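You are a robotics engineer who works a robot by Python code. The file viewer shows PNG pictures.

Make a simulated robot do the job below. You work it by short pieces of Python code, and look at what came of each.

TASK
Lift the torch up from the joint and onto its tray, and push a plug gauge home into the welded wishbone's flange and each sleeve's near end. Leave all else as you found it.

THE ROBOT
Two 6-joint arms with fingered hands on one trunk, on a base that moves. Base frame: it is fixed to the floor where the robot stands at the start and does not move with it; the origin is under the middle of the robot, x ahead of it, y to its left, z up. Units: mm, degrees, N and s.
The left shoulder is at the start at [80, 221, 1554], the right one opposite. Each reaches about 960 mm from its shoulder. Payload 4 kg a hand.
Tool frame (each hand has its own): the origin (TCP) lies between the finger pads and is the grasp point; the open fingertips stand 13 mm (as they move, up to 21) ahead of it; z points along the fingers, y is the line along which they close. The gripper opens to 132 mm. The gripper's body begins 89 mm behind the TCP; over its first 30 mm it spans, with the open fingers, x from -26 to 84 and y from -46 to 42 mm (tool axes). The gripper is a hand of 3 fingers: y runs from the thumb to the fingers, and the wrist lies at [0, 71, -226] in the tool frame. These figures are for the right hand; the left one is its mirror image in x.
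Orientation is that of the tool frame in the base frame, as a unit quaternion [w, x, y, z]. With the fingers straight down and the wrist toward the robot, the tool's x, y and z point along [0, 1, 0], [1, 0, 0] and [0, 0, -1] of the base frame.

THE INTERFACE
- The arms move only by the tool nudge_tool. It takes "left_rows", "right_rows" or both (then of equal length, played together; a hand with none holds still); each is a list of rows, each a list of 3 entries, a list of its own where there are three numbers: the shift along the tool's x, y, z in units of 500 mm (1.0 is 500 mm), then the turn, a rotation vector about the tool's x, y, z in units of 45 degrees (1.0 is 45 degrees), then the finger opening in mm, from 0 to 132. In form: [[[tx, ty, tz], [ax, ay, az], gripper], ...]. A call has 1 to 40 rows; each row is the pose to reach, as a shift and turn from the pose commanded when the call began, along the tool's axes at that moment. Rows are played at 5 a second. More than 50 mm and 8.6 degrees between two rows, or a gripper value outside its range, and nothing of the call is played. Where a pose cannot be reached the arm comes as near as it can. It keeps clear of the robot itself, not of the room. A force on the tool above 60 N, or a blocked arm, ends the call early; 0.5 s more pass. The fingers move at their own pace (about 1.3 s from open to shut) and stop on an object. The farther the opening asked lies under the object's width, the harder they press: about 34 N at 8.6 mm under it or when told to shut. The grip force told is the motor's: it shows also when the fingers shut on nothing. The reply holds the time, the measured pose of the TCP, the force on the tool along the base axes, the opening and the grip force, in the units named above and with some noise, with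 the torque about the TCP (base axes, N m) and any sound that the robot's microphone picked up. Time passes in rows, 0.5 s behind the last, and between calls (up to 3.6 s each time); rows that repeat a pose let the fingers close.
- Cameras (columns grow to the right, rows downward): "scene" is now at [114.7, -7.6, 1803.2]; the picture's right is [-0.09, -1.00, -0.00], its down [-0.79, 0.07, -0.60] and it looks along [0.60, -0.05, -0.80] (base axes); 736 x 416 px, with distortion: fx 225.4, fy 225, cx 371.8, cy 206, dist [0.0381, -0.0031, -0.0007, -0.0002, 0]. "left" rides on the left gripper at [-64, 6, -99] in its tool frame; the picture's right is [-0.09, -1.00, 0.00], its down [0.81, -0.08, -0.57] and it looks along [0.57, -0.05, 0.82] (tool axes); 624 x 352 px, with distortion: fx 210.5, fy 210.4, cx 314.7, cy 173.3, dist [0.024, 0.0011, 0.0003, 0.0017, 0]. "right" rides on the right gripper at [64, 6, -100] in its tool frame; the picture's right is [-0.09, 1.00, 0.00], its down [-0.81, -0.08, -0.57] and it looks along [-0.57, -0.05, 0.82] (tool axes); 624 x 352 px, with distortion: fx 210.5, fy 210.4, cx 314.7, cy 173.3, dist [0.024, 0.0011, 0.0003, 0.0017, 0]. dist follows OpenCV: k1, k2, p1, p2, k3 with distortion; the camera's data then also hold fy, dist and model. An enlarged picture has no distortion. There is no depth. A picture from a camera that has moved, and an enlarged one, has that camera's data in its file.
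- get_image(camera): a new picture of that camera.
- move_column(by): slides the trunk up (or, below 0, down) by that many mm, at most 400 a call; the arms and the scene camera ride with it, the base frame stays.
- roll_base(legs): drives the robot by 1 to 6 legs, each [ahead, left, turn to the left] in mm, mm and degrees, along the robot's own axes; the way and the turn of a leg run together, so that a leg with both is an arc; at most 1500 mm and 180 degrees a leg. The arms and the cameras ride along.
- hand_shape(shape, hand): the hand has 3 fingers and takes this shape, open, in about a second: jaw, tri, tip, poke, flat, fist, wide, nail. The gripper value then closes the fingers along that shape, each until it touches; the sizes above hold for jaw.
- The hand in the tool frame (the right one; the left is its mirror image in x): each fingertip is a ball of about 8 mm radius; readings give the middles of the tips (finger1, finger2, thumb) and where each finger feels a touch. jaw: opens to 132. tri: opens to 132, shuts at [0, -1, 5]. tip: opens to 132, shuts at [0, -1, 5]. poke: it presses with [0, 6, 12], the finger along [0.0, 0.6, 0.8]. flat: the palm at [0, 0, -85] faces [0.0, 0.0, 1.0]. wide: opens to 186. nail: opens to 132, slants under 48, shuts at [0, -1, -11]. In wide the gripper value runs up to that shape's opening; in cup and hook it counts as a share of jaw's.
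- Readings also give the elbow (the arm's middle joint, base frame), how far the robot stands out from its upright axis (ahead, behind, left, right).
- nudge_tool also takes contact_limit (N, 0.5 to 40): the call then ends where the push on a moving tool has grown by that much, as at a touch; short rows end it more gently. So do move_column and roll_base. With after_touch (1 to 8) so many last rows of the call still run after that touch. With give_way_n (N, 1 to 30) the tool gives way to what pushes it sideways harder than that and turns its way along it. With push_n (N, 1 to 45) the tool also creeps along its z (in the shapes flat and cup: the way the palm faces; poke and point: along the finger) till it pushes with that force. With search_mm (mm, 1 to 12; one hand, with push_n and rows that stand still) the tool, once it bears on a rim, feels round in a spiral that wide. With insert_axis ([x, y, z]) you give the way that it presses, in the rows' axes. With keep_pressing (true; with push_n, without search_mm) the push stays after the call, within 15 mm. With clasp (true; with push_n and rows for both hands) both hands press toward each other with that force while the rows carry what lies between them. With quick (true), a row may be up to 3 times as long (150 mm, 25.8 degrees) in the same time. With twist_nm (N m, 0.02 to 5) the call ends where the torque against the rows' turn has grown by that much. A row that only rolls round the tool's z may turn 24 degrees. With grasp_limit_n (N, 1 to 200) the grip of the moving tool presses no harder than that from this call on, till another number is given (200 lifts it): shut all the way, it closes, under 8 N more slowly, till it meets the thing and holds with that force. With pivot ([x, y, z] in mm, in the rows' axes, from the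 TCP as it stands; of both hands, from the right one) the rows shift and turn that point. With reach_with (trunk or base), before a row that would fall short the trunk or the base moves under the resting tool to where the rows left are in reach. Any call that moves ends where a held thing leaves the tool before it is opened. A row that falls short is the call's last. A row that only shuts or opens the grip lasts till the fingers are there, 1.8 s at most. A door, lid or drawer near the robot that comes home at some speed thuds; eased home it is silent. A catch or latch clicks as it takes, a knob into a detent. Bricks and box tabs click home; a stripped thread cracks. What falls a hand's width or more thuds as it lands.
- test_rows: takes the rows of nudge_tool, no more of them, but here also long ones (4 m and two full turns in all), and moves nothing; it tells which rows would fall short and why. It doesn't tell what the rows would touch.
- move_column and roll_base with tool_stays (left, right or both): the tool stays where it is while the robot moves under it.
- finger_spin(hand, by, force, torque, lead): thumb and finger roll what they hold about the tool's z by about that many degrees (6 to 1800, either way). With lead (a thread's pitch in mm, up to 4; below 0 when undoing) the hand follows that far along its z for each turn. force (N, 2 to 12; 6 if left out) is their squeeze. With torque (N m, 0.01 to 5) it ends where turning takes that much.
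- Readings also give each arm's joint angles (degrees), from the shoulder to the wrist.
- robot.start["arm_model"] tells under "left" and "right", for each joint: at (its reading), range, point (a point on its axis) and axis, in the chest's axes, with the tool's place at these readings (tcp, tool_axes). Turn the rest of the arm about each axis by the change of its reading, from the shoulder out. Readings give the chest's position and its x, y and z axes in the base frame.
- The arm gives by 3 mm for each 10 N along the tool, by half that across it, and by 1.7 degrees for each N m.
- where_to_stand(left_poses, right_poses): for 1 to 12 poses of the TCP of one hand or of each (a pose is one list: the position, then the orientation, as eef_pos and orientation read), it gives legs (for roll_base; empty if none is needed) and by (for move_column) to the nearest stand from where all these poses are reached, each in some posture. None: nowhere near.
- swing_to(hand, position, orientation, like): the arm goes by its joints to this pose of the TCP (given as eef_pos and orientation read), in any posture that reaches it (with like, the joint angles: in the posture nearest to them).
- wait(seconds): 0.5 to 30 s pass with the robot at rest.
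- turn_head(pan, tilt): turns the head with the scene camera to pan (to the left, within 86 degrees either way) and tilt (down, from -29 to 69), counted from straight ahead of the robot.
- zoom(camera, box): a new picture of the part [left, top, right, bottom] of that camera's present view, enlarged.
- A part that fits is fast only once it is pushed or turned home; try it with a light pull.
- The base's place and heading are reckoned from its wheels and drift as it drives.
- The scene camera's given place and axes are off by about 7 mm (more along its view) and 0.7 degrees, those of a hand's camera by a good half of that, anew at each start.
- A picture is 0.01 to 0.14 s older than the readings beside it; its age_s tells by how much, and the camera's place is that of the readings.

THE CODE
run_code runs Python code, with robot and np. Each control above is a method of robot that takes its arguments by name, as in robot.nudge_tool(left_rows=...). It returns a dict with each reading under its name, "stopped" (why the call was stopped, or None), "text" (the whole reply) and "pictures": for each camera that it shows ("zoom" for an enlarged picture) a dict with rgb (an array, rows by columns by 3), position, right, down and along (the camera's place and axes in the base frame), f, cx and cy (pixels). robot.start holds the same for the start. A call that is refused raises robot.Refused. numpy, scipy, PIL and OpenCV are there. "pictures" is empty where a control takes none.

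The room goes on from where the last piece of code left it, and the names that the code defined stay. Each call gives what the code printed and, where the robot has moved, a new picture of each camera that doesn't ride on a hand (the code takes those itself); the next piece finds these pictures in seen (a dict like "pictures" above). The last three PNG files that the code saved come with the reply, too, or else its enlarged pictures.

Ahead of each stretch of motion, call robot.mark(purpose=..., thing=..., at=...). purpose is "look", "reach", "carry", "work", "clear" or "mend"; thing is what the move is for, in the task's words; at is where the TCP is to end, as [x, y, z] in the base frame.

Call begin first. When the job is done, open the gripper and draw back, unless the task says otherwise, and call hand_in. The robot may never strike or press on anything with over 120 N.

Request:
begin()

```text
The code runs in /workdir/runs/start0.
t: 0.0
left_eef_pos: [578.4, 113.3, 928.8]
left_orientation: [0.0, 0.706, 0.708, 0.0]
left_force: [-0.4, 0.1, -0.4]
left_ft_torque: [-0.03, -0.04, 0.02]
left_width: 132.0
left_grip_force: 0.0
left_shape: jaw
left_fingertips: [[-11.9, 74.2, 5.6], [11.7, 73.5, 4.7], [-0.7, -74.6, 3.8]]
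left_joint angles: [-10.7, 35.9, 0.0, 40.7, 7.7, -115.7, 11.6]
left_elbow: [325.4, 176.2, 1273.8]
right_eef_pos: [494.3, -261.6, 860.9]
right_orientation: [0.0, 0.707, 0.707, 0.0]
right_force: [-0.9, -0.7, -0.3]
right_ft_torque: [0.01, -0.03, -0.02]
right_width: 131.7
right_grip_force: 0.0
right_shape: jaw
right_fingertips: [[12.4, 73.5, 4.8], [-11.8, 74.0, 5.4], [-0.2, -74.3, 3.7]]
right_joint angles: [4.8, 20.1, 0.0, 54.6, -3.4, -114.4, -5.1]
right_elbow: [243.2, -234.8, 1214.6]
trunk travel left (down, up): [-807.0, 33.0]
robot x, y, heading: [1.8, 1.1, 0.0]
stands out: [708.0, 290.0, 304.0, 304.0]
chest position: [5.1, -1.7, 1555.1]
chest axes: [[1.0, 0.0, -0.0031], [0.0, 1.0, 0.0004], [0.0031, -0.0004, 1.0]]
head pan, tilt: [-5.0, 52.6]
at 0 s; pictures: scene
```

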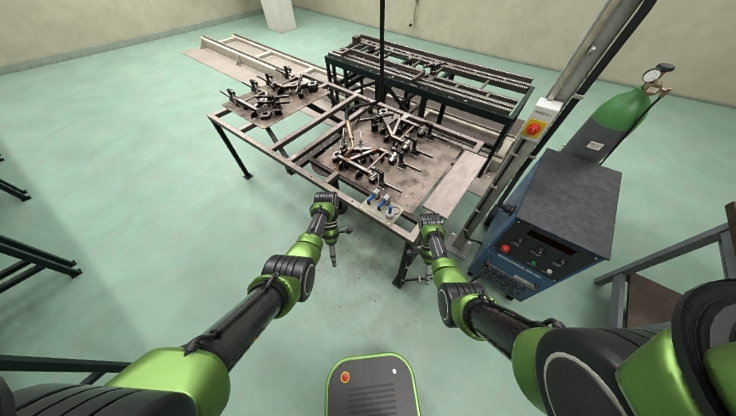

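```python
import numpy as np, cv2
from PIL import Image
print(robot.start.keys())
print({k:v for k,v in robot.start['pictures']['scene'].items() if k!='rgb'})
print(robot.start['arm_model'])
r=robot.zoom(camera='scene', box=[300,90,500,240])
print(r['text'])
print({k:v for k,v in r['pictures']['zoom'].items() if k!='rgb'}, r['pictures']['zoom']['rgb'].shape)
r=robot.zoom(camera='scene', box=[320,110,420,180])
r=robot.zoom(camera='scene', box=[340,170,440,240])
```

```text
dict_keys(['stopped', 'text', 't', 'left_eef_pos', 'left_orientation', 'left_force', 'left_ft_torque', 'left_width', 'left_grip_force', 'left_shape', 'left_fingertips', 'left_joint angles', 'left_elbow', 'right_eef_pos', 'right_orientation', 'right_force', 'right_ft_torque', 'right_width', 'right_grip_force', 'right_shape', 'right_fingertips', 'right_joint angles', 'right_elbow', 'trunk travel left (down, up)', 'robot x, y, heading', 'stands out', 'chest position', 'chest axes', 'head pan, tilt', 'pictures', 'arm_model'])
{'position': array([ 114.7,   -7.6, 1803.2]), 'right': array([-8.670e-02, -9.962e-01, -1.000e-04]), 'down': array([-0.7934,  0.0691, -0.6048]), 'along': array([ 0.6025, -0.0523, -0.7964]), 'f': 225.4, 'cx': 371.8, 'cy': 206.0, 'fy': 225.0, 'dist': array([ 0.0381, -0.0031, -0.0007, -0.0002,  0.    ]), 'model': 'radial', 'age_s': 0.038}
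{'left': {'at': [-10.7, 35.93, 0.0, 40.7, 7.65, -115.71, 11.64], 'range': [[-107.0, 107.0], [-66.0, 124.0], [0.0, 0.0], [2.0, 147.0], [-164.0, 164.0], [-115.0, 115.0], [-172.0, 172.0]], 'point': [[74.9, 221.5, 103.9], [75.2, 221.5, 0.3], [140.4, 209.2, -90.6], [322.5, 174.8, -280.3], [418.7, 156.6, -342.3], [641.2, 114.6, -395.3], [596.5, 114.5, -449.3]], 'axis': [[-0.0031, 0.0004, 1.0], [-0.1856, -0.9826, -0.0002], [0.0, 0.0, 0.0], [-0.1856, -0.9826, -0.0002], [-0.9567, 0.1807, 0.2282], [-0.1541, -0.9795, 0.1295], [0.6376, 0.0015, 0.7704]], 'slides': [False, False, False, False, False, False, False], 'tcp': [572.0, 114.3, -621.4], 'tool_axes': [[-0.0013, 1.0, -0.0009], [1.0, 0.0013, 0.0068], [0.0068, -0.0009, -1.0]]}, 'right': {'at': [4.82, 20.08, 0.0, 54.59, -3.4, -114.41, -5.11], 'range': [[-107.0, 107.0], [-66.0, 124.0], [0.0, 0.0], [2.0, 147.0], [-164.0, 164.0], [-115.0, 115.0], [-172.0, 172.0]], 'point': [[74.9, -220.2, 104.1], [75.2, -220.2, 0.5], [114.0, -223.5, -105.1], [240.0, -234.2, -338.2], [335.4, -242.2, -403.4], [559.1, -261.1, -464.3], [514.4, -261.1, -518.1]], 'axis': [[0.0031, -0.0004, -1.0], [-0.0841, -0.9965, 0.0001], [0.0, 0.0, 0.0], [-0.0841, -0.9965, 0.0001], [0.9618, -0.0812, -0.2615], [-0.0685, -0.996, 0.0573], [-0.6389, -0.0004, -0.7693]], 'slides': [False, False, False, False, False, False, False], 'tcp': [489.6, -261.2, -690.2], 'tool_axes': [[0.0, 1.0, -0.0005], [1.0, 0.0, 0.0051], [0.0051, -0.0005, -1.0]]}}
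2.79 times; it has an f, cx and cy of its own
{'position': array([ 114.7,   -7.6, 1803.2]), 'right': array([-8.670e-02, -9.962e-01, -1.000e-04]), 'down': array([-0.7934,  0.0691, -0.6048]), 'along': array([ 0.6025, -0.0523, -0.7964]), 'f': 629.8, 'cx': 290.8, 'cy': 320.9, 'age_s': 0.038} (416, 736, 3)
at 0 s; pictures: 002_zoom.png, 003_zoom.png, 004_zoom.png
```

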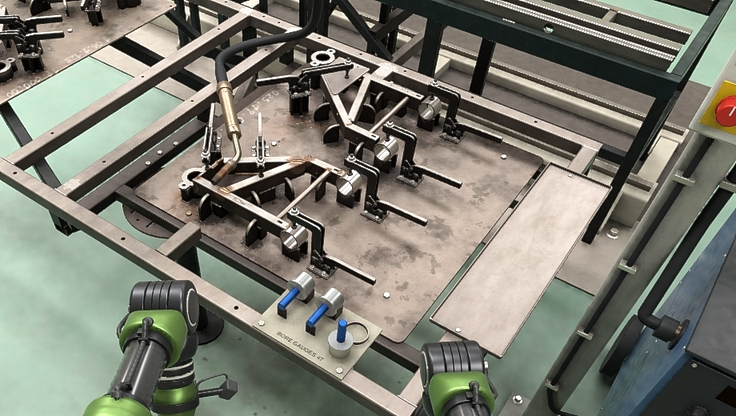

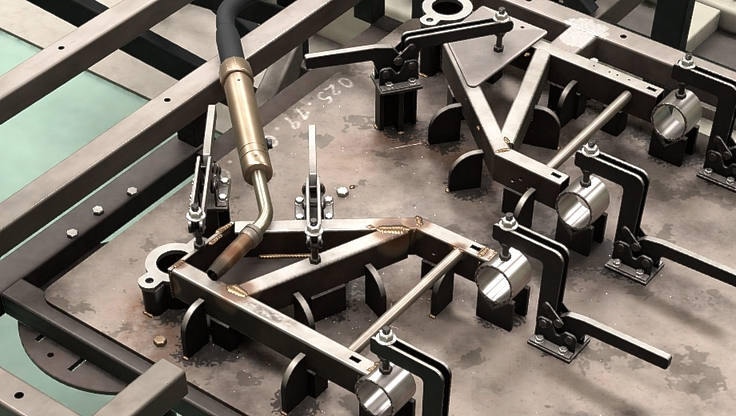

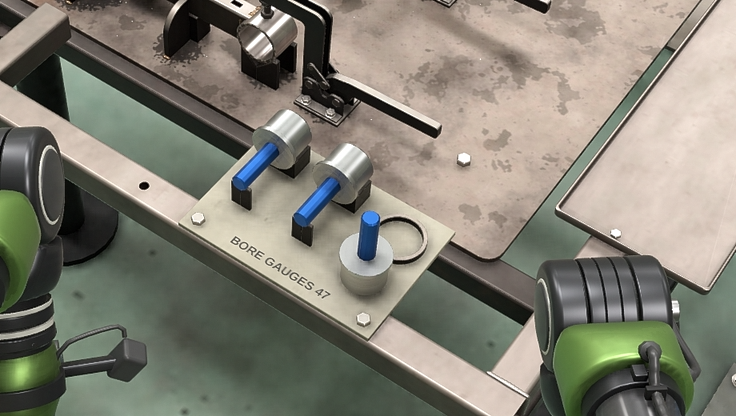

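```python
r=robot.zoom(camera='scene', box=[320,0,440,170])
r=robot.zoom(camera='scene', box=[325,135,385,185])
r=robot.zoom(camera='scene', box=[410,135,510,235])
```

```text
at 0 s; pictures: 005_zoom.png, 006_zoom.png, 007_zoom.png
```

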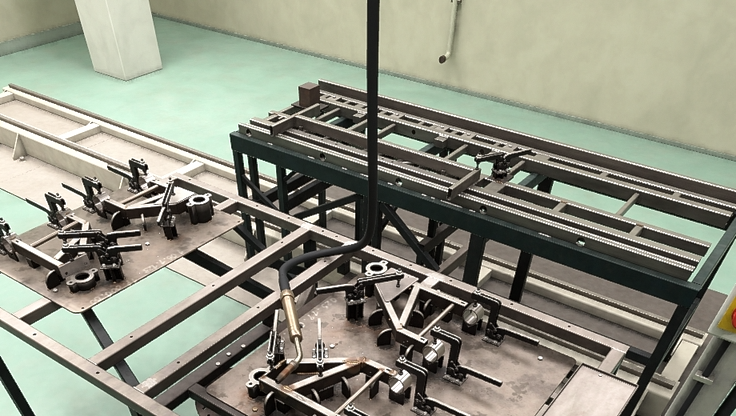

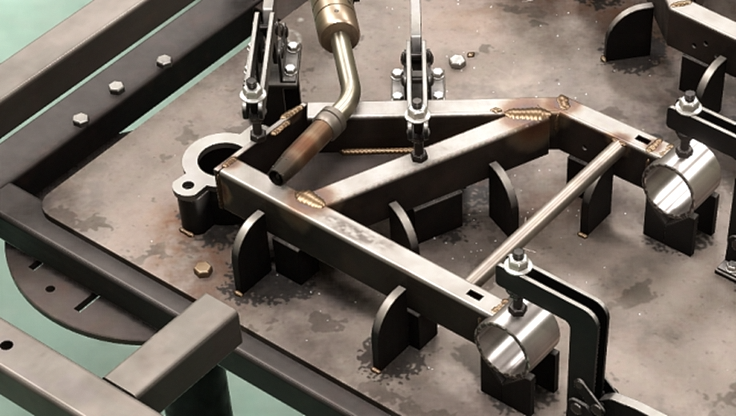

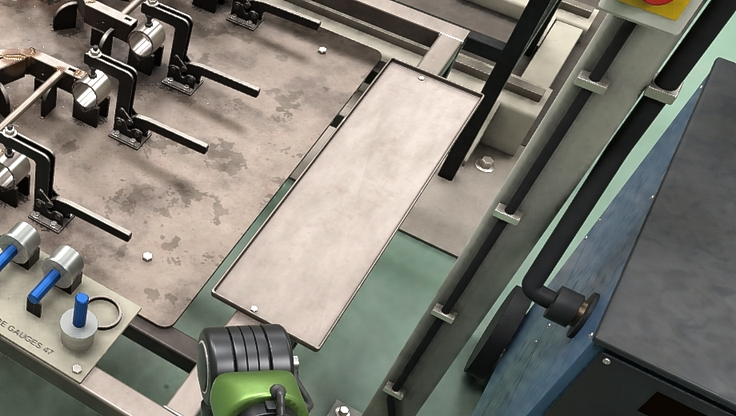

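```python
import os
P0={}
for c in ['scene','left','right']:
    r=robot.get_image(camera=c)
    P0[c]=r['pictures'][c]
    print({k:v for k,v in P0[c].items() if k!='rgb'})
    Image.fromarray(P0[c]['rgb']).resize((P0[c]['rgb'].shape[1]*2,P0[c]['rgb'].shape[0]*2),Image.LANCZOS).save(f'p0_{c}.png')
print(os.listdir('.'))
```

```text
{'position': array([ 114.7,   -7.6, 1803.2]), 'right': array([-8.670e-02, -9.962e-01, -1.000e-04]), 'down': array([-0.7934,  0.0691, -0.6048]), 'along': array([ 0.6025, -0.0523, -0.7964]), 'f': 225.4, 'cx': 371.8, 'cy': 206.0, 'fy': 225.0, 'dist': array([ 0.0381, -0.0031, -0.0007, -0.0002,  0.    ]), 'model': 'radial', 'age_s': 0.038}
{'position': array([ 583.4,   49.7, 1029.2]), 'right': array([-0.9955, -0.0955, -0.0021]), 'down': array([-0.0792,  0.8135,  0.5761]), 'along': array([-0.0533,  0.5737, -0.8173]), 'f': 210.5, 'cx': 314.7, 'cy': 173.3, 'fy': 210.4, 'dist': array([0.024 , 0.0011, 0.0003, 0.0017, 0.    ]), 'model': 'radial', 'age_s': 0.031}
{'position': array([ 500. , -197.3,  959.1]), 'right': array([ 9.958e-01, -9.210e-02, -8.000e-04]), 'down': array([-0.075 , -0.8143,  0.5756]), 'along': array([-0.0536, -0.5731, -0.8177]), 'f': 210.5, 'cx': 314.7, 'cy': 173.3, 'fy': 210.4, 'dist': array([0.024 , 0.0011, 0.0003, 0.0017, 0.    ]), 'model': 'radial', 'age_s': 0.034}
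['p0_left.png', 'p0_scene.png', 'now.json', '.link', '.new', '.mark', '.shown', 'printed.txt', 'p0_right.png', 'pics']
at 0 s; pictures: p0_scene.png, p0_left.png, p0_right.png
```

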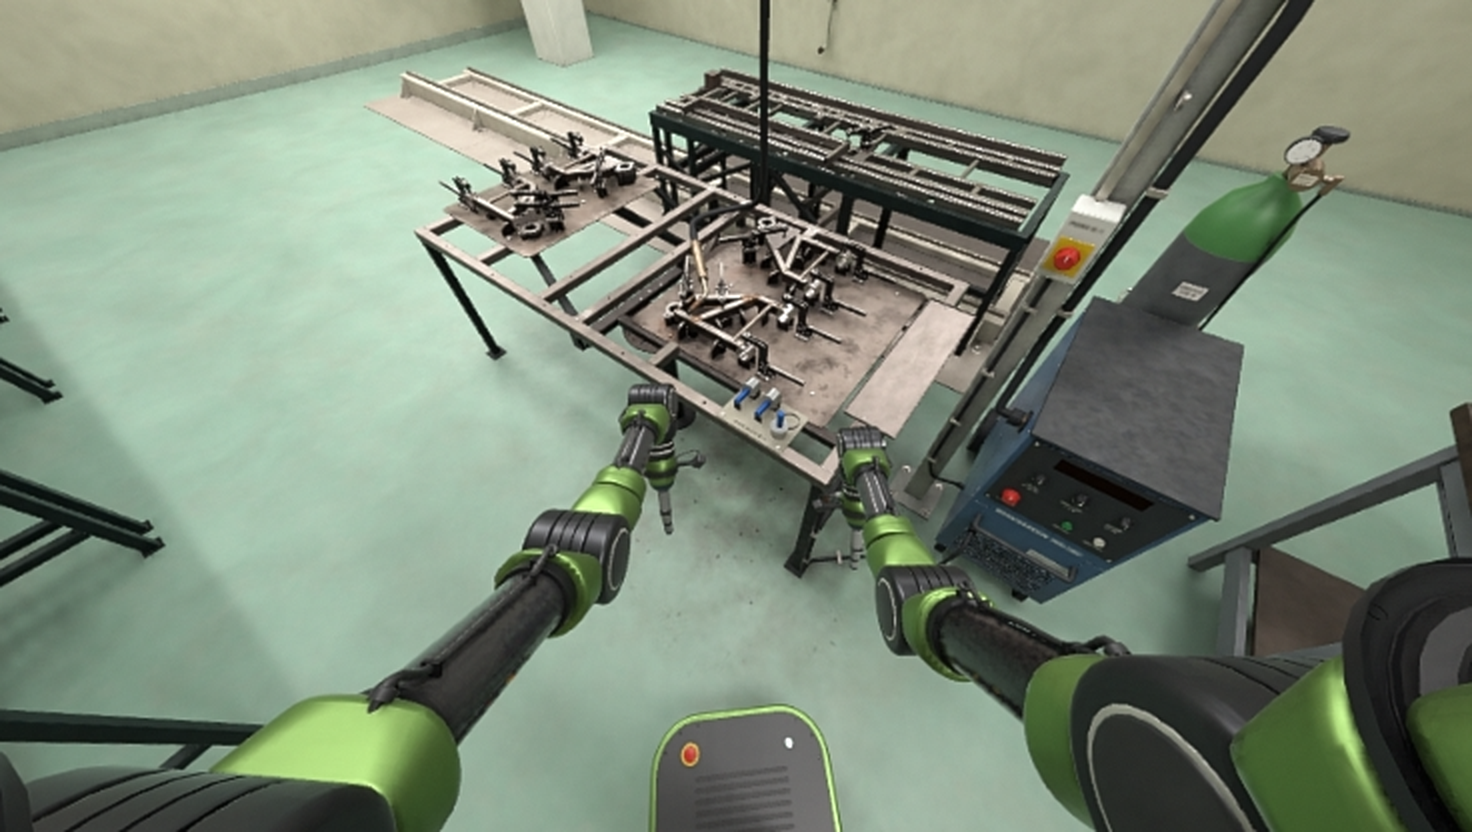

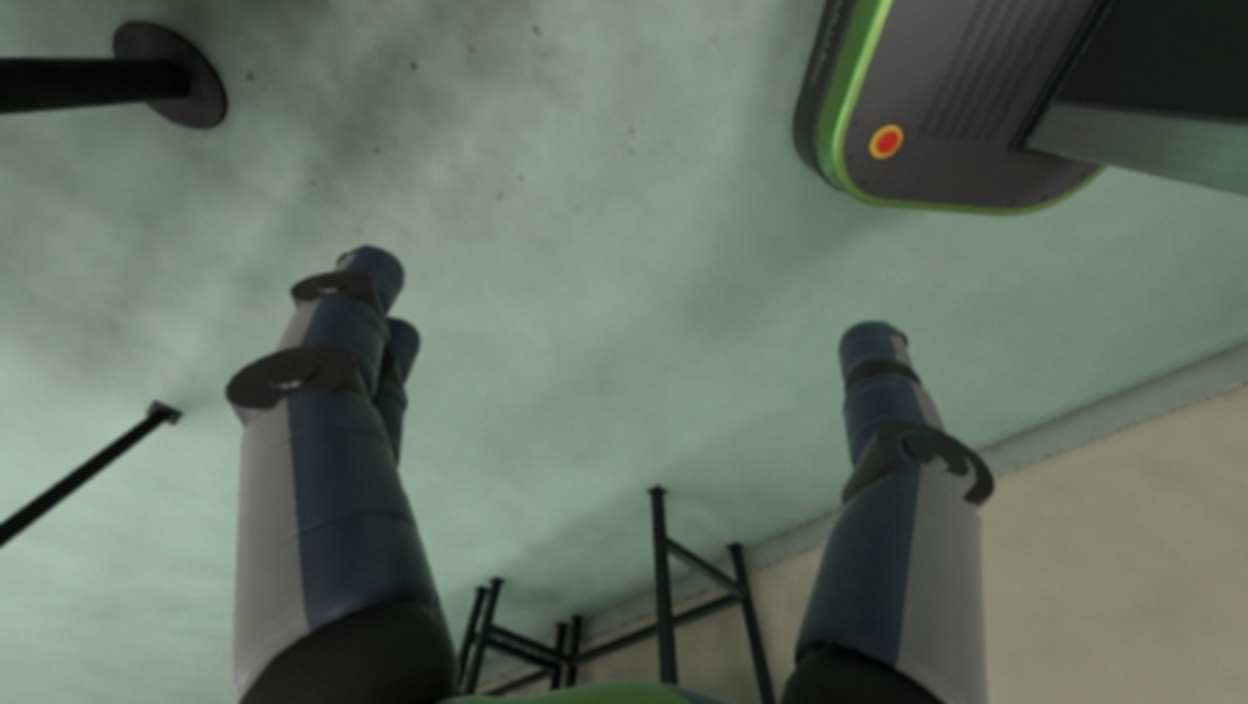

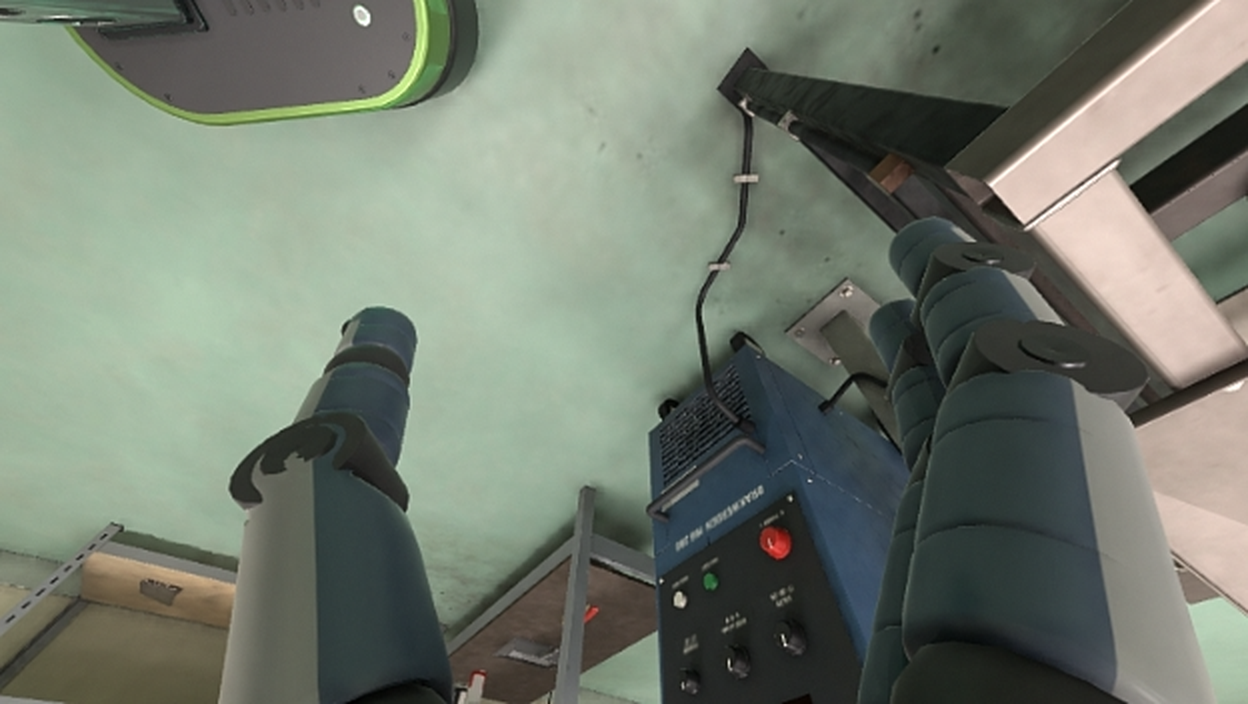

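```python
from scipy.spatial.transform import Rotation as Rot
np.set_printoptions(precision=1,suppress=True,linewidth=160)
def Kd(p):
    K=np.array([[p['f'],0,p['cx']],[0,p.get('fy',p['f']),p['cy']],[0,0,1.]])
    d=np.array(p['dist'],float) if 'dist' in p and p['dist'] is not None else np.zeros(5)
    return K,d
def Rc(p): return np.array([p['right'],p['down'],p['along']],float).T
def ray(p,uv):
    K,d=Kd(p)
    n=cv2.undistortPointsIter(np.array([[uv]],float),K,d,None,None,(3,50,1e-9))[0,0]
    v=Rc(p)@np.array([n[0],n[1],1.]); return np.array(p['position'],float),v/np.linalg.norm(v)
def onz(p,uv,z):
    o,v=ray(p,uv); return o+v*(z-o[2])/v[2]
def tri(*obs):
    A=np.zeros((3,3));b=np.zeros(3);rs=[ray(p,uv) for p,uv in obs]
    for o,v in rs:
        M=np.eye(3)-np.outer(v,v);A+=M;b+=M@o
    x=np.linalg.solve(A,b)
    return x,[round(float(np.linalg.norm(np.cross(x-o,v))),1) for o,v in rs]
def proj(p,X):
    X=np.atleast_2d(np.array(X,float));K,d=Kd(p)
    c=(X-p['position'])@Rc(p)
    return cv2.projectPoints(c,np.zeros(3),np.zeros(3),K,d)[0][:,0]
def Z(cam,box):
    return robot.zoom(camera=cam,box=[float(b) for b in box])['pictures']['zoom']
def save(p,name,s=2):
    im=Image.fromarray(p['rgb'] if isinstance(p,dict) else p); im.resize((int(im.width*s),int(im.height*s)),Image.LANCZOS).save(name)
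zs1=Z('scene',[370,200,470,300]); zr1=Z('right',[400,0,624,230]); zr2=Z('right',[330,0,480,200])
save(zs1,'a.png',1.5);save(zr1,'b.png',1.5);save(zr2,'c.png',1.5)
```

```text
at 0 s; pictures: a.png, b.png, c.png
```

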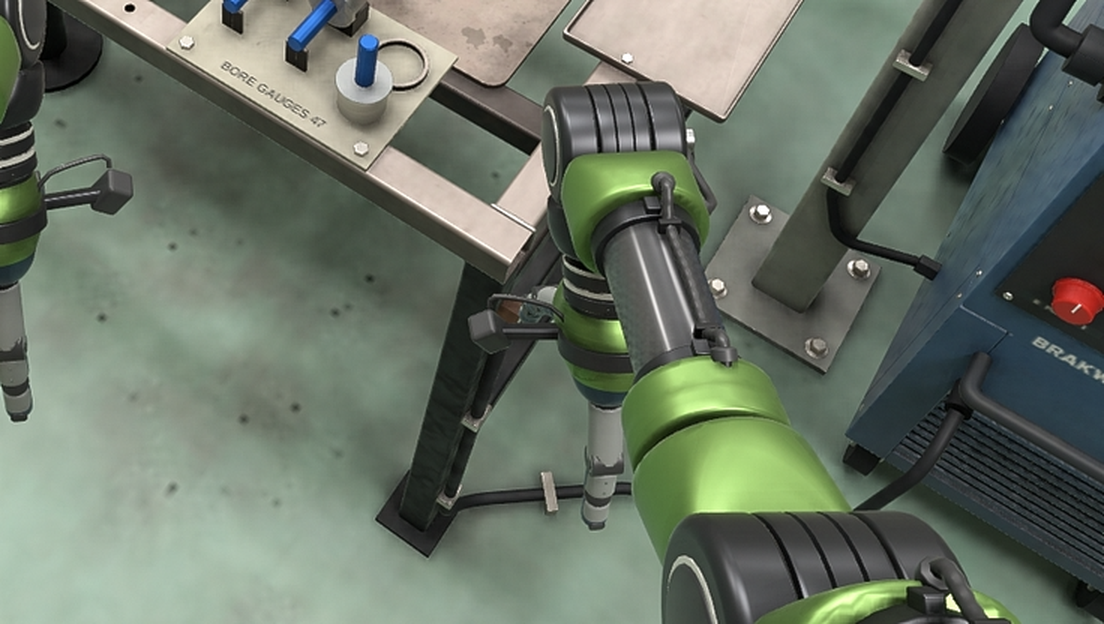

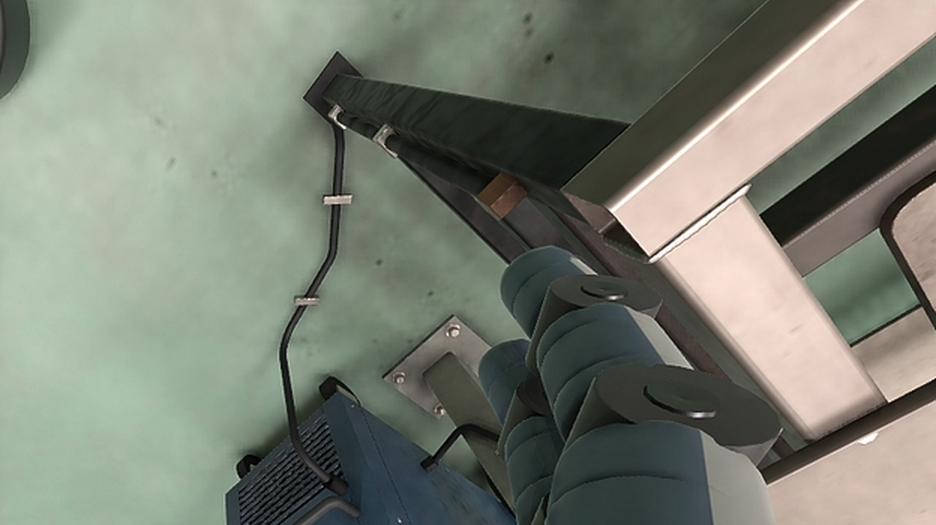

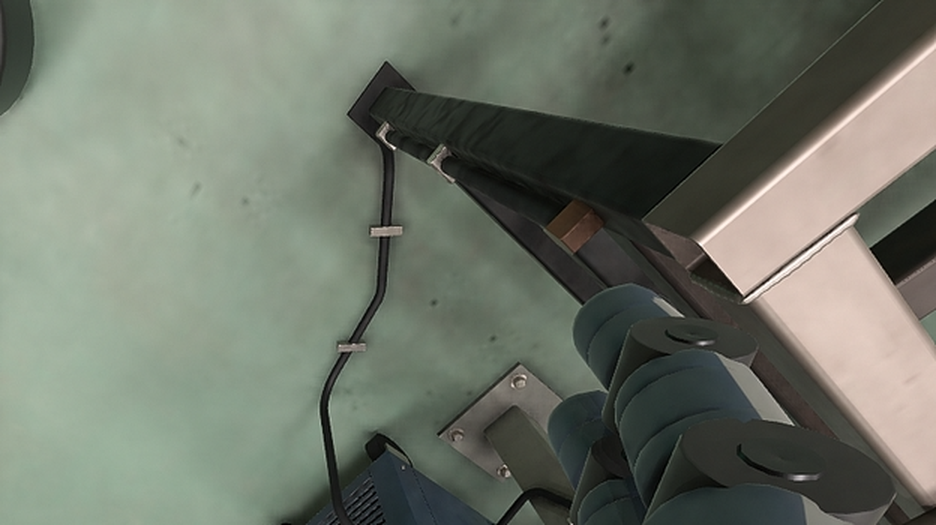

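```python
s=1.5
f=lambda a,b:(a/s,b/s)
print(tri((zs1,f(511,263)),(zr1,f(608,208))))
print(tri((zs1,f(493,204)),(zr1,f(749,187))))
print(tri((zs1,f(532,232)),(zr1,f(650,260))))
print('foot',tri((zs1,f(376,519)),(zr1,f(337,51))), tri((zs1,f(428,556)),(zr1,f(303,96))))
print('clip',tri((zs1,f(548,492)),(zr1,f(338,200))))
print('bolt',tri((zs1,f(718,286)),(zr1,f(454,330))))
S=P0['scene']
for z in [800,830,850]:
    print(z,[onz(S,(u/2,v/2),z) for u,v in [(417,233),(829,478),(965,290)]])
```

```text
(array([ 653.1, -265.9,  759.5]), [3.4, 3.4])
(array([ 714.8, -264.9,  749.7]), [2.5, 2.5])
(array([ 684.9, -292. ,  751.9]), [2.9, 2.9])
foot (array([ 729.5, -223.2,  -87.2]), [4.5, 4.5]) (array([ 673.7, -285. ,  -87.3]), [3.1, 3.1])
clip (array([ 764. , -482.7, -148. ]), [5.1, 5.1])
bolt (array([ 977.3, -731.7,   28.8]), [8.4, 8.4])
800 [array([1849.8, 1109.3,  800. ]), array([ 647.4, -269. ,  800. ]), array([1336.7, -884.3,  800. ])]
830 [array([1797.9, 1075.9,  830. ]), array([ 631.5, -261.1,  830. ]), array([1300.1, -858.1,  830. ])]
850 [array([1763.4, 1053.6,  850. ]), array([ 620.9, -255.9,  850. ]), array([1275.8, -840.7,  850. ])]
at 0 s; pictures: none, as the robot has not moved
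```

```python
zA=Z('scene',[300,90,500,240]); zB=Z('scene',[320,110,420,180]); zC=Z('scene',[340,170,440,240]); zT=Z('scene',[410,135,510,235])
H=775
c0=onz(zs1,f(511,263),H); c1=onz(S,(417/2,233/2),H)
w=(c1-c0); w/=np.linalg.norm(w); u=np.array([w[1],-w[0],0]); print(c0,c1,np.degrees(np.arctan2(u[1],u[0])))
def T(X): d=X-c0; return np.array([d@u,d@w,X[2]])
pts={'flange':(zB,(170,262),800),'slv1':(zB,(378,398),800),'slv2':(zB,(494,285),800),'nozzle':(zB,(213,275),820),'handle_lo':(zB,(258,170),880),'handle_hi':(zB,(236,70),900),
'g1':(zC,(276,148),810),'g2':(zC,(338,180),810),'g3':(zC,(366,255),810),'trayA':(zT,(213,293),785),'trayB':(zT,(318,350),785),'trayC':(zT,(483,95),785),'trayD':(zT,(392,59),785),
'post':(zs1,f(60,50),0),'foot':(zs1,f(420,515),0),'col':(zs1,f(790,290),0),'weldcorner':(zs1,f(848,435),100),'basefront':(S,(370,354),250)}
for k,(p,uv,z) in pts.items():
    X=onz(p,uv,z); print(k,X,T(X))
print('robot',T(np.array([0,0,0.])))
r=robot.zoom(camera='scene',box=[330,105,375,165])
```

```text
[ 644.3 -265.3  775. ] [1893.1 1137.1  775. ] -41.68246186283096
flange [1331.3  123.4  800. ] [254.6 747.1 800. ]
slv1 [1097.8  -92.4  800. ] [223.7 430.8 800. ]
slv2 [1260.9 -236.1  800. ] [441.  431.9 800. ]
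nozzle [1281.1   73.6  820. ] [250.2 676.6 820. ]
handle_lo [1381.6   16.6  880. ] [363.1 700.9 880. ]
handle_hi [1546.5   35.5  900. ] [473.7 824.6 900. ]
g1 [944.4 -95.  810. ] [110.9 326.8 810. ]
g2 [ 899.8 -149.9  810. ] [114.1 256.1 810. ]
g3 [ 810.8 -164.7  810. ] [ 57.4 185.9 810. ]
trayA [ 863.6 -357.8  785. ] [225.2  76.8 785. ]
trayB [ 759.8 -473.5  785. ] [224.6 -78.7 785. ]
trayC [1223.4 -883.3  785. ] [843.5 -76.4 785. ]
trayD [1324.6 -766.6  785. ] [841.4  78.  785. ]
post [1480.8  181.4    0. ] [327.7 889.9   0. ]
foot [ 698.2 -272.9    0. ] [45.3 30.2  0. ]
col [ 967.2 -843.7    0. ] [ 625.7 -217.2    0. ]
weldcorner [ 718.3 -806.2  100. ] [ 414.9 -354.7  100. ]
basefront [230.4  -7.2 250. ] [-480.7  -82.5  250. ]
robot [-657.6 -230.3    0. ]
at 0 s; pictures: 016_zoom.png, 017_zoom.png, 018_zoom.png
```

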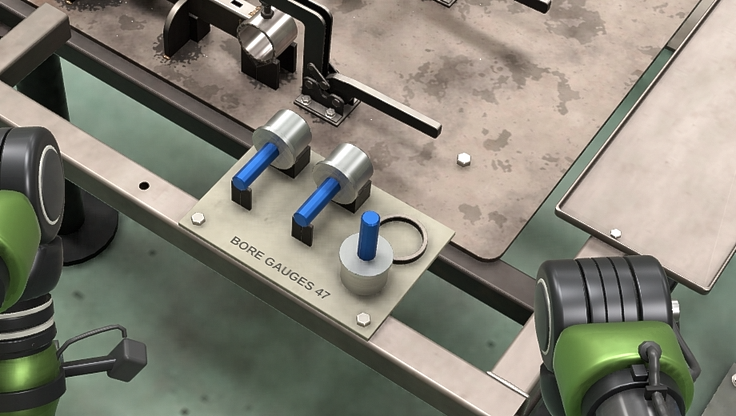

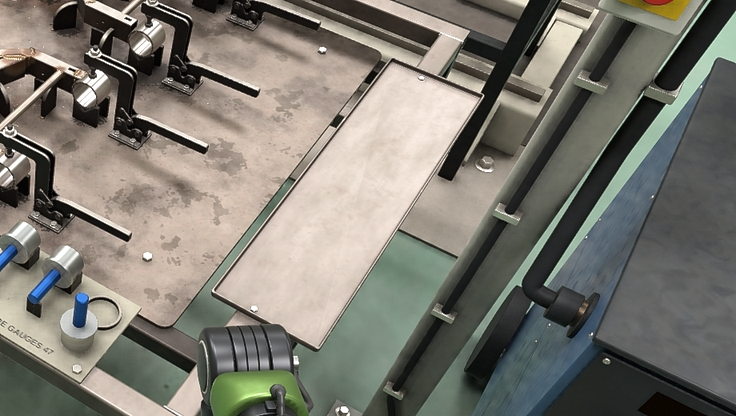

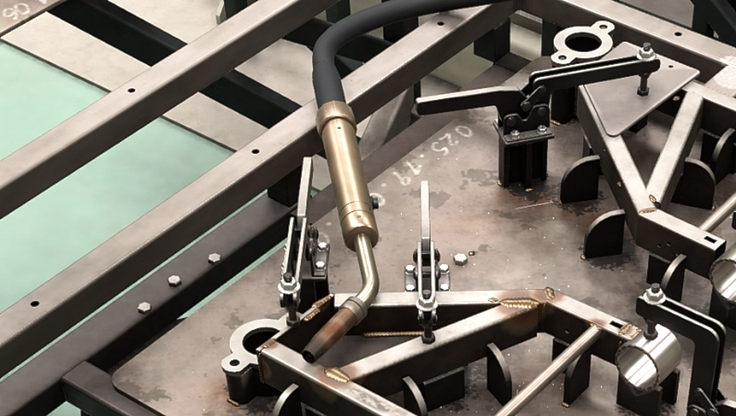

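```python
import pickle
def mosaic(cam,box,scale_w=120):
    # returns one big undistorted pinhole picture stitched from zoom tiles
    x0,y0,x1,y1=box
    base=robot.get_image(camera=cam)['pictures'][cam]
    Hh,Ww=base['rgb'].shape[:2]
    tw=scale_w; th=tw*Hh/Ww
    tiles=[]
    nx=int(np.ceil((x1-x0)/(tw*0.85))); ny=int(np.ceil((y1-y0)/(th*0.85)))
    for i in range(nx):
        for j in range(ny):
            cx=x0+(i+.5)*(x1-x0)/nx; cy=y0+(j+.5)*(y1-y0)/ny
            b=[max(0,cx-tw/2),max(0,cy-th/2),min(Ww,cx+tw/2),min(Hh,cy+th/2)]
            tiles.append(Z(cam,b))
    F=float(np.median([t['f'] for t in tiles]))
    K,d=Kd(base)
    n=cv2.undistortPoints(np.array([[[x0,y0]],[[x1,y0]],[[x0,y1]],[[x1,y1]]],float),K,d)[:,0]
    lo=n.min(0);hi=n.max(0)
    W2,H2=((hi-lo)*F).astype(int); cx,cy=-lo*F
    acc=np.zeros((H2,W2,3));wt=np.zeros((H2,W2))
    for t in tiles:
        k=F/t['f']; M=np.array([[k,0,cx-k*t['cx']],[0,k,cy-k*t['cy']]])
        h,w_=t['rgb'].shape[:2]
        m=np.outer(np.minimum(np.arange(h)+1,h-np.arange(h)).clip(0,30),np.minimum(np.arange(w_)+1,w_-np.arange(w_)).clip(0,30)).astype(np.float32)**2
        a=cv2.warpAffine(t['rgb'].astype(np.float32),M,(W2,H2),flags=cv2.INTER_CUBIC,borderMode=cv2.BORDER_REPLICATE); mm=cv2.warpAffine(m,M,(W2,H2))
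        acc+=a*mm[...,None];wt+=mm
    img=(acc/np.maximum(wt,1e-6)[...,None]).clip(0,255).astype(np.uint8)
    t=tiles[0]
    return dict(rgb=img,position=t['position'],right=t['right'],down=t['down'],along=t['along'],f=F,cx=cx,cy=cy)
M0=mosaic('scene',[270,50,520,260],110)
print(M0['rgb'].shape,M0['f'])
Image.fromarray(M0['rgb']).save('M0.png')
pickle.dump((P0,M0),open('v0.pkl','wb'))

AM=robot.start['arm_model']
def fk(side,q,full=False):
    m=AM[side]; R=np.eye(3); t=np.zeros(3); pts=[]
    for i in range(7):
        p=np.array(m['point'][i]); pts.append(R@p+t)
        a=np.array(m['axis'][i],float)
        if np.linalg.norm(a)<.5: continue
        Ri=Rot.from_rotvec(a/np.linalg.norm(a)*np.radians(q[i]-m['at'][i])).as_matrix()
        t=t+R@(p-Ri@p); R=R@Ri
    P=R@np.array(m['tcp'])+t; Rt=R@np.array(m['tool_axes']).T
    return (P,Rt,pts) if full else (P,Rt)
print(fk('right',AM['right']['at'],True))
```

```text
(1383, 1655, 3) 1513.5
(array([ 489.6, -261.2, -690.2]), array([[ 0.,  1.,  0.],
       [ 1.,  0., -0.],
       [-0.,  0., -1.]]), [array([  74.9, -220.2,  104.1]), array([  75.2, -220.2,    0.5]), array([ 114. , -223.5, -105.1]), array([ 240. , -234.2, -338.2]), array([ 335.4, -242.2, -403.4]), array([ 559.1, -261.1, -464.3]), array([ 514.4, -261.1, -518.1])])
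at 0 s; pictures: M0.png
```

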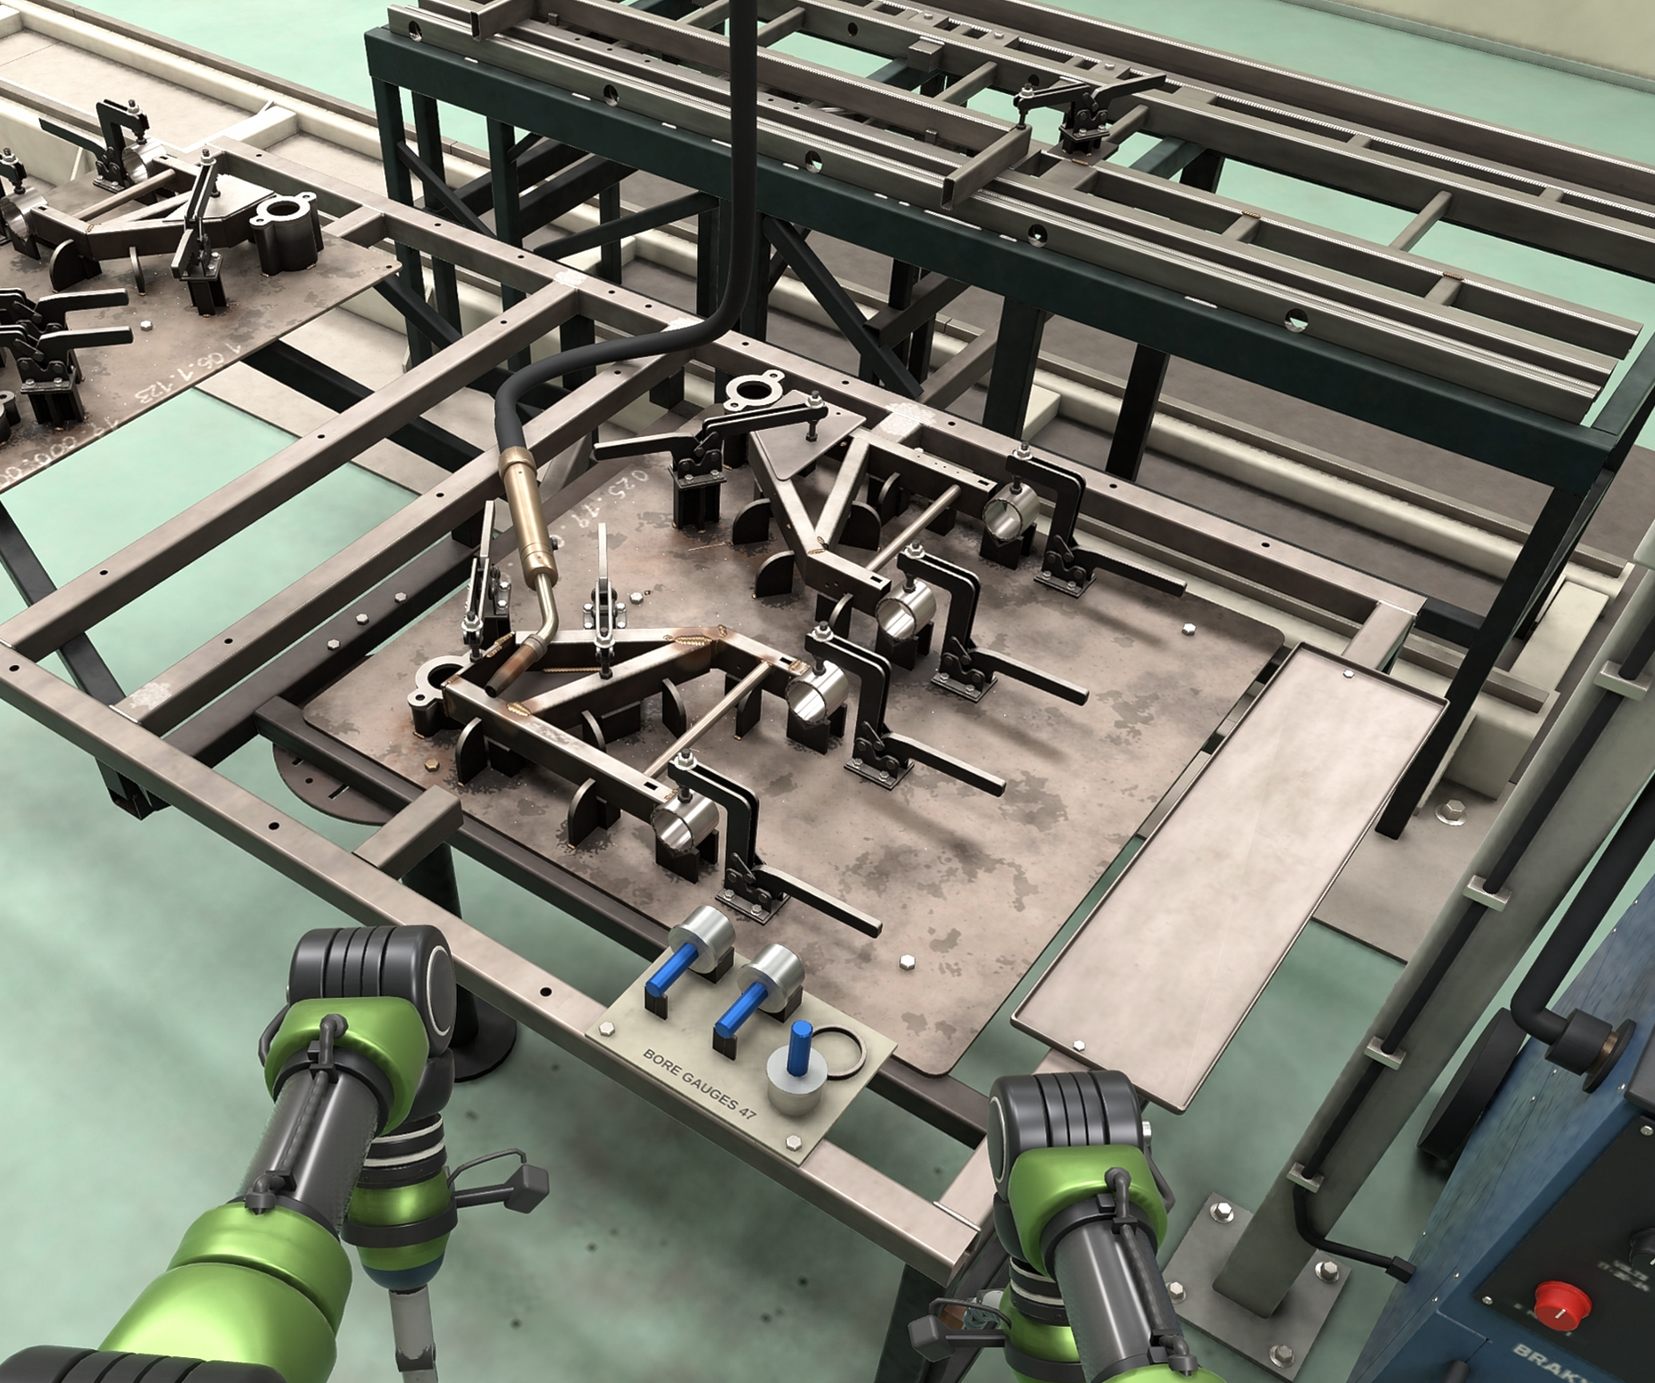

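```python
from scipy.optimize import least_squares
IDX=[0,1,3,4,5,6]
def ik(side,P,R,q0=None,n=12,seed=0):
    m=AM[side]; rg=np.array(m['range'])[IDX]; rng=np.random.default_rng(seed); sols=[]
    def res(x):
        q=np.zeros(7);q[IDX]=x;p,r=fk(side,q)
        return np.r_[p-P,200*Rot.from_matrix(r@R.T).as_rotvec()]
    starts=[np.clip(np.array(q0)[IDX],rg[:,0]+.01,rg[:,1]-.01)] if q0 is not None else [rg[:,0]+(rg[:,1]-rg[:,0])*rng.uniform(.1,.9,6) for _ in range(n)]
    for x0 in starts:
        s_=least_squares(res,x0,bounds=(rg[:,0],rg[:,1]),max_nfev=60)
        e=np.linalg.norm(s_.fun)
        q=np.zeros(7);q[IDX]=s_.x
        if q0 is not None: return q,e
        if e<1 and not any(np.abs(q-a).max()<2 for a in sols): sols.append(q)
    return sols
def Rxz(x,z):
    z=np.array(z,float);z/=np.linalg.norm(z);x=np.array(x,float);x=x-z*(x@z);x/=np.linalg.norm(x)
    return np.array([x,np.cross(z,x),z]).T
Rback=Rxz([-1,0,0],[0,0,-1]); Rfwd=Rxz([1,0,0],[0,0,-1]); Rstd=Rxz([0,1,0],[0,0,-1]); Rrev=Rxz([0,-1,0],[0,0,-1])
Rf30=Rxz([1,0,0],[.5,0,-.866])
for h in [1555,1400]:
  for nm,R in [('back',Rback),('fwd',Rfwd),('f30',Rf30),('rev',Rrev)]:
    print(h,nm)
    for k,X in [('g2',(70,256,810)),('slv2',(410,432,800)),('flange',(254,747,850)),('tray',(450,0,800))]:
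        P=np.array([X[0]+300-5,X[1]-480,X[2]-h])
        print('   ',k,[np.round(q[IDX]).astype(int).tolist() for q in ik('right',P,R,n=8)])
```

```text
1555 back
    g2 [[-13, -8, 80, 141, 84, 112], [-13, -8, 80, -39, -84, -68]]
    slv2 []
    flange []
    tray []
1555 fwd
    g2 [[14, -8, 80, -141, 85, -113], [14, -8, 80, 39, -85, 67]]
    slv2 []
    flange []
    tray []
1555 f30
    g2 [[23, -21, 84, 53, -67, 32], [23, -21, 84, -127, 67, -148]]
    slv2 []
    flange []
    tray []
1555 rev
    g2 []
    slv2 []
    flange []
    tray []
1400 back
    g2 [[-13, -13, 111, 140, 104, 95], [-13, -13, 111, -40, -104, -85]]
    slv2 []
    flange []
    tray []
1400 fwd
    g2 [[14, -13, 110, -140, 105, -96], [14, -13, 110, 40, -105, 84]]
    slv2 []
    flange [[-41, 47, 33, 36, -56, 117], [-41, 47, 33, -144, 56, -63]]
    tray []
1400 f30
    g2 [[23, -29, 117, 48, -83, 52], [23, -29, 117, -132, 83, -128]]
    slv2 [[-11, 25, 58, 43, -55, 73], [-11, 25, 58, -137, 55, -107]]
    flange [[-49, 28, 61, 11, -42, 123]]
    tray []
1400 rev
    g2 []
    slv2 [[-17, 37, 43, 164, 42, 26]]
    flange [[-50, 48, 31, 144, 57, 65], [-50, 48, 31, -36, -57, -115]]
    tray []
at 0 s; pictures: none, as the robot has not moved
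```

```python
def Rf(a,yaw=0): 
    a=np.radians(a); return Rot.from_euler('z',yaw,degrees=True).as_matrix()@Rxz([1,0,0],[np.sin(a),0,-np.cos(a)])
def Rb(a,yaw=0):
    a=np.radians(a); return Rot.from_euler('z',yaw,degrees=True).as_matrix()@Rxz([-1,0,0],[np.sin(a),0,-np.cos(a)])
RG=np.array(AM['right']['range'])[IDX]
def margin(q): 
    x=q[IDX]; m=np.minimum(x-RG[:,0],RG[:,1]-x); m[2]=min(x[2]-15,147-x[2]); return m.min()
def best(X,R,st):
    u0,w0,hd,h=st; Rz=Rot.from_euler('z',-hd,degrees=True).as_matrix()
    P=Rz@np.array([X[0]-u0,X[1]-w0,0])+np.array([-5,0,X[2]-h]); Rr=Rz@R
    out=[]
    for q0 in ([0,10,0,80,40,-80,60],[0,10,0,80,-40,-80,-60]):
        q,e=ik('right',P,Rr,q0=q0)
        out.append((margin(q) if e<1 else -e,np.round(q[IDX]).astype(int).tolist()))
    return max(out)
for st in [(-250,450,0,1350),(-250,500,0,1300),(-220,500,0,1350),(-280,500,0,1250)]:
    print(st)
    for k,X,R in [('g1 f20',(70,327,810),Rf(20)),('g2 f20',(70,256,810),Rf(20)),('g2 f35',(70,256,810),Rf(35)),('g2 b0',(70,256,810),Rb(0)),('g2 b15',(70,256,810),Rb(15)),('s2 f20',(420,432,800),Rf(20)),('s2 b0',(420,432,800),Rb(0)),('s2 b15',(420,432,800),Rb(15)),
                  ('g3 f0',(57,186,860),Rf(0)),('g3 f0y-45',(57,186,860),Rf(0,-45)),('g3 f30',(57,186,860),Rf(30)),('fl f0',(254,747,850),Rf(0)),('fl f0y45',(254,747,850),Rf(0,45)),('tray f0',(450,0,800),Rf(0)),('tray f25',(450,0,800),Rf(25)),('torch',(350,720,950),Rf(45,40))]:
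        m,q=best(X,R,st); print('   ',k,round(m),q)
# column front
L=P0['left']; print([onz(L,(1015/2,148/2),z) for z in (200,250,300)],[onz(L,(795/2,130/2),z) for z in (100,200)])
```

```text
(-250, 450, 0, 1350)
    g1 f20 16 [-9, -34, 131, 38, -74, 89]
    g2 f20 16 [15, -34, 131, 44, -90, 70]
    g2 f35 17 [22, -42, 130, 51, -79, 49]
    g2 b0 -2 [-22, -19, 124, -41, -115, -83]
    g2 b15 9 [-28, -27, 128, -43, -106, -67]
    s2 f20 46 [-14, 24, 71, 37, -69, 92]
    s2 b0 -4 [-25, 57, 12, -36, -89, -58]
    s2 b15 21 [-27, 37, 49, -42, -94, -58]
    g3 f0 -28 [23, -23, 134, 40, -115, 85]
    g3 f0y-45 10 [28, -27, 137, 38, -96, 116]
    g3 f30 6 [45, -35, 137, 50, -109, 48]
    fl f0 39 [-47, 40, 54, 29, -66, 131]
    fl f0y45 3 [-45, 59, 18, 41, -80, 81]
    tray f0 -27 [26, 58, 12, 35, -85, 56]
    tray f25 27 [30, 40, 42, 46, -87, 46]
    torch 44 [-37, 29, 78, 45, -71, 69]
(-250, 500, 0, 1300)
    g1 f20 8 [8, -34, 139, 42, -92, 81]
    g2 f20 7 [30, -29, 137, 46, -108, 67]
    g2 f35 11 [41, -38, 136, 52, -100, 45]
    g2 b0 0 [-11, -19, 132, -44, -115, -98]
    g2 b15 9 [-15, -29, 138, -43, -102, -82]
    s2 f20 35 [-9, 22, 81, 37, -80, 93]
    s2 b0 11 [-21, 44, 47, -38, -104, -75]
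    s2 b15 15 [-23, 32, 66, -43, -100, -69]
    g3 f0 -66 [30, -23, 140, 38, -115, 82]
    g3 f0y-45 4 [39, -18, 141, 43, -111, 116]
    g3 f30 -21 [51, -30, 142, 51, -115, 52]
    fl f0 36 [-43, 34, 73, 29, -79, 135]
    fl f0y45 16 [-41, 44, 55, 41, -99, 93]
    tray f0 -28 [29, 62, 12, 34, -90, 56]
    tray f25 22 [34, 45, 42, 46, -93, 47]
    torch 34 [-33, 27, 90, 46, -81, 74]
(-220, 500, 0, 1350)
    g1 f20 14 [10, -40, 133, 43, -84, 72]
    g2 f20 11 [36, -35, 131, 44, -104, 55]
    g2 f35 14 [50, -41, 129, 50, -101, 31]
    g2 b0 7 [-13, -26, 128, -41, -108, -89]
    g2 b15 14 [-17, -35, 133, -42, -95, -72]
    s2 f20 40 [-10, 17, 81, 38, -75, 90]
    s2 b0 13 [-22, 38, 49, -37, -102, -71]
    s2 b15 18 [-24, 27, 66, -42, -97, -65]
    g3 f0 -50 [34, -27, 136, 35, -115, 73]
    g3 f0y-45 9 [45, -26, 137, 42, -106, 104]
    g3 f30 -19 [59, -34, 136, 47, -115, 38]
    fl f0 38 [-45, 29, 73, 28, -73, 134]
    fl f0y45 20 [-43, 39, 56, 40, -95, 92]
    tray f0 -25 [31, 58, 12, 33, -88, 53]
    tray f25 25 [35, 40, 41, 45, -90, 42]
    torch 39 [-35, 21, 91, 45, -76, 71]
(-280, 500, 0, 1250)
    g1 f20 4 [7, -25, 143, 43, -100, 90]
    g2 f20 2 [26, -22, 141, 49, -113, 79]
    g2 f35 5 [34, -32, 142, 53, -102, 59]
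    g2 b0 -19 [-8, -14, 136, -45, -115, -105]
    g2 b15 6 [-13, -21, 141, -45, -109, -92]
    s2 f20 31 [-9, 28, 80, 37, -84, 95]
    s2 b0 10 [-20, 51, 42, -39, -105, -77]
    s2 b15 13 [-22, 38, 64, -43, -102, -73]
    g3 f0 -83 [27, -19, 144, 41, -115, 90]
    g3 f0y-45 -6 [35, -10, 143, 44, -115, 127]
    g3 f30 -27 [45, -24, 147, 54, -115, 65]
    fl f0 32 [-41, 40, 71, 29, -83, 135]
    fl f0y45 12 [-40, 50, 52, 41, -103, 94]
    tray f0 -33 [28, 67, 12, 34, -92, 59]
    tray f25 21 [32, 50, 40, 46, -94, 50]
    torch 30 [-31, 34, 88, 46, -85, 76]
[array([-106.9,  137.7,  200. ]), array([-65.3, 132.4, 250. ]), array([-23.7, 127.1, 300. ])] [array([249.3, 152. , 100. ]), array([285.3, 141. , 200. ])]
at 0 s; pictures: none, as the robot has not moved
```

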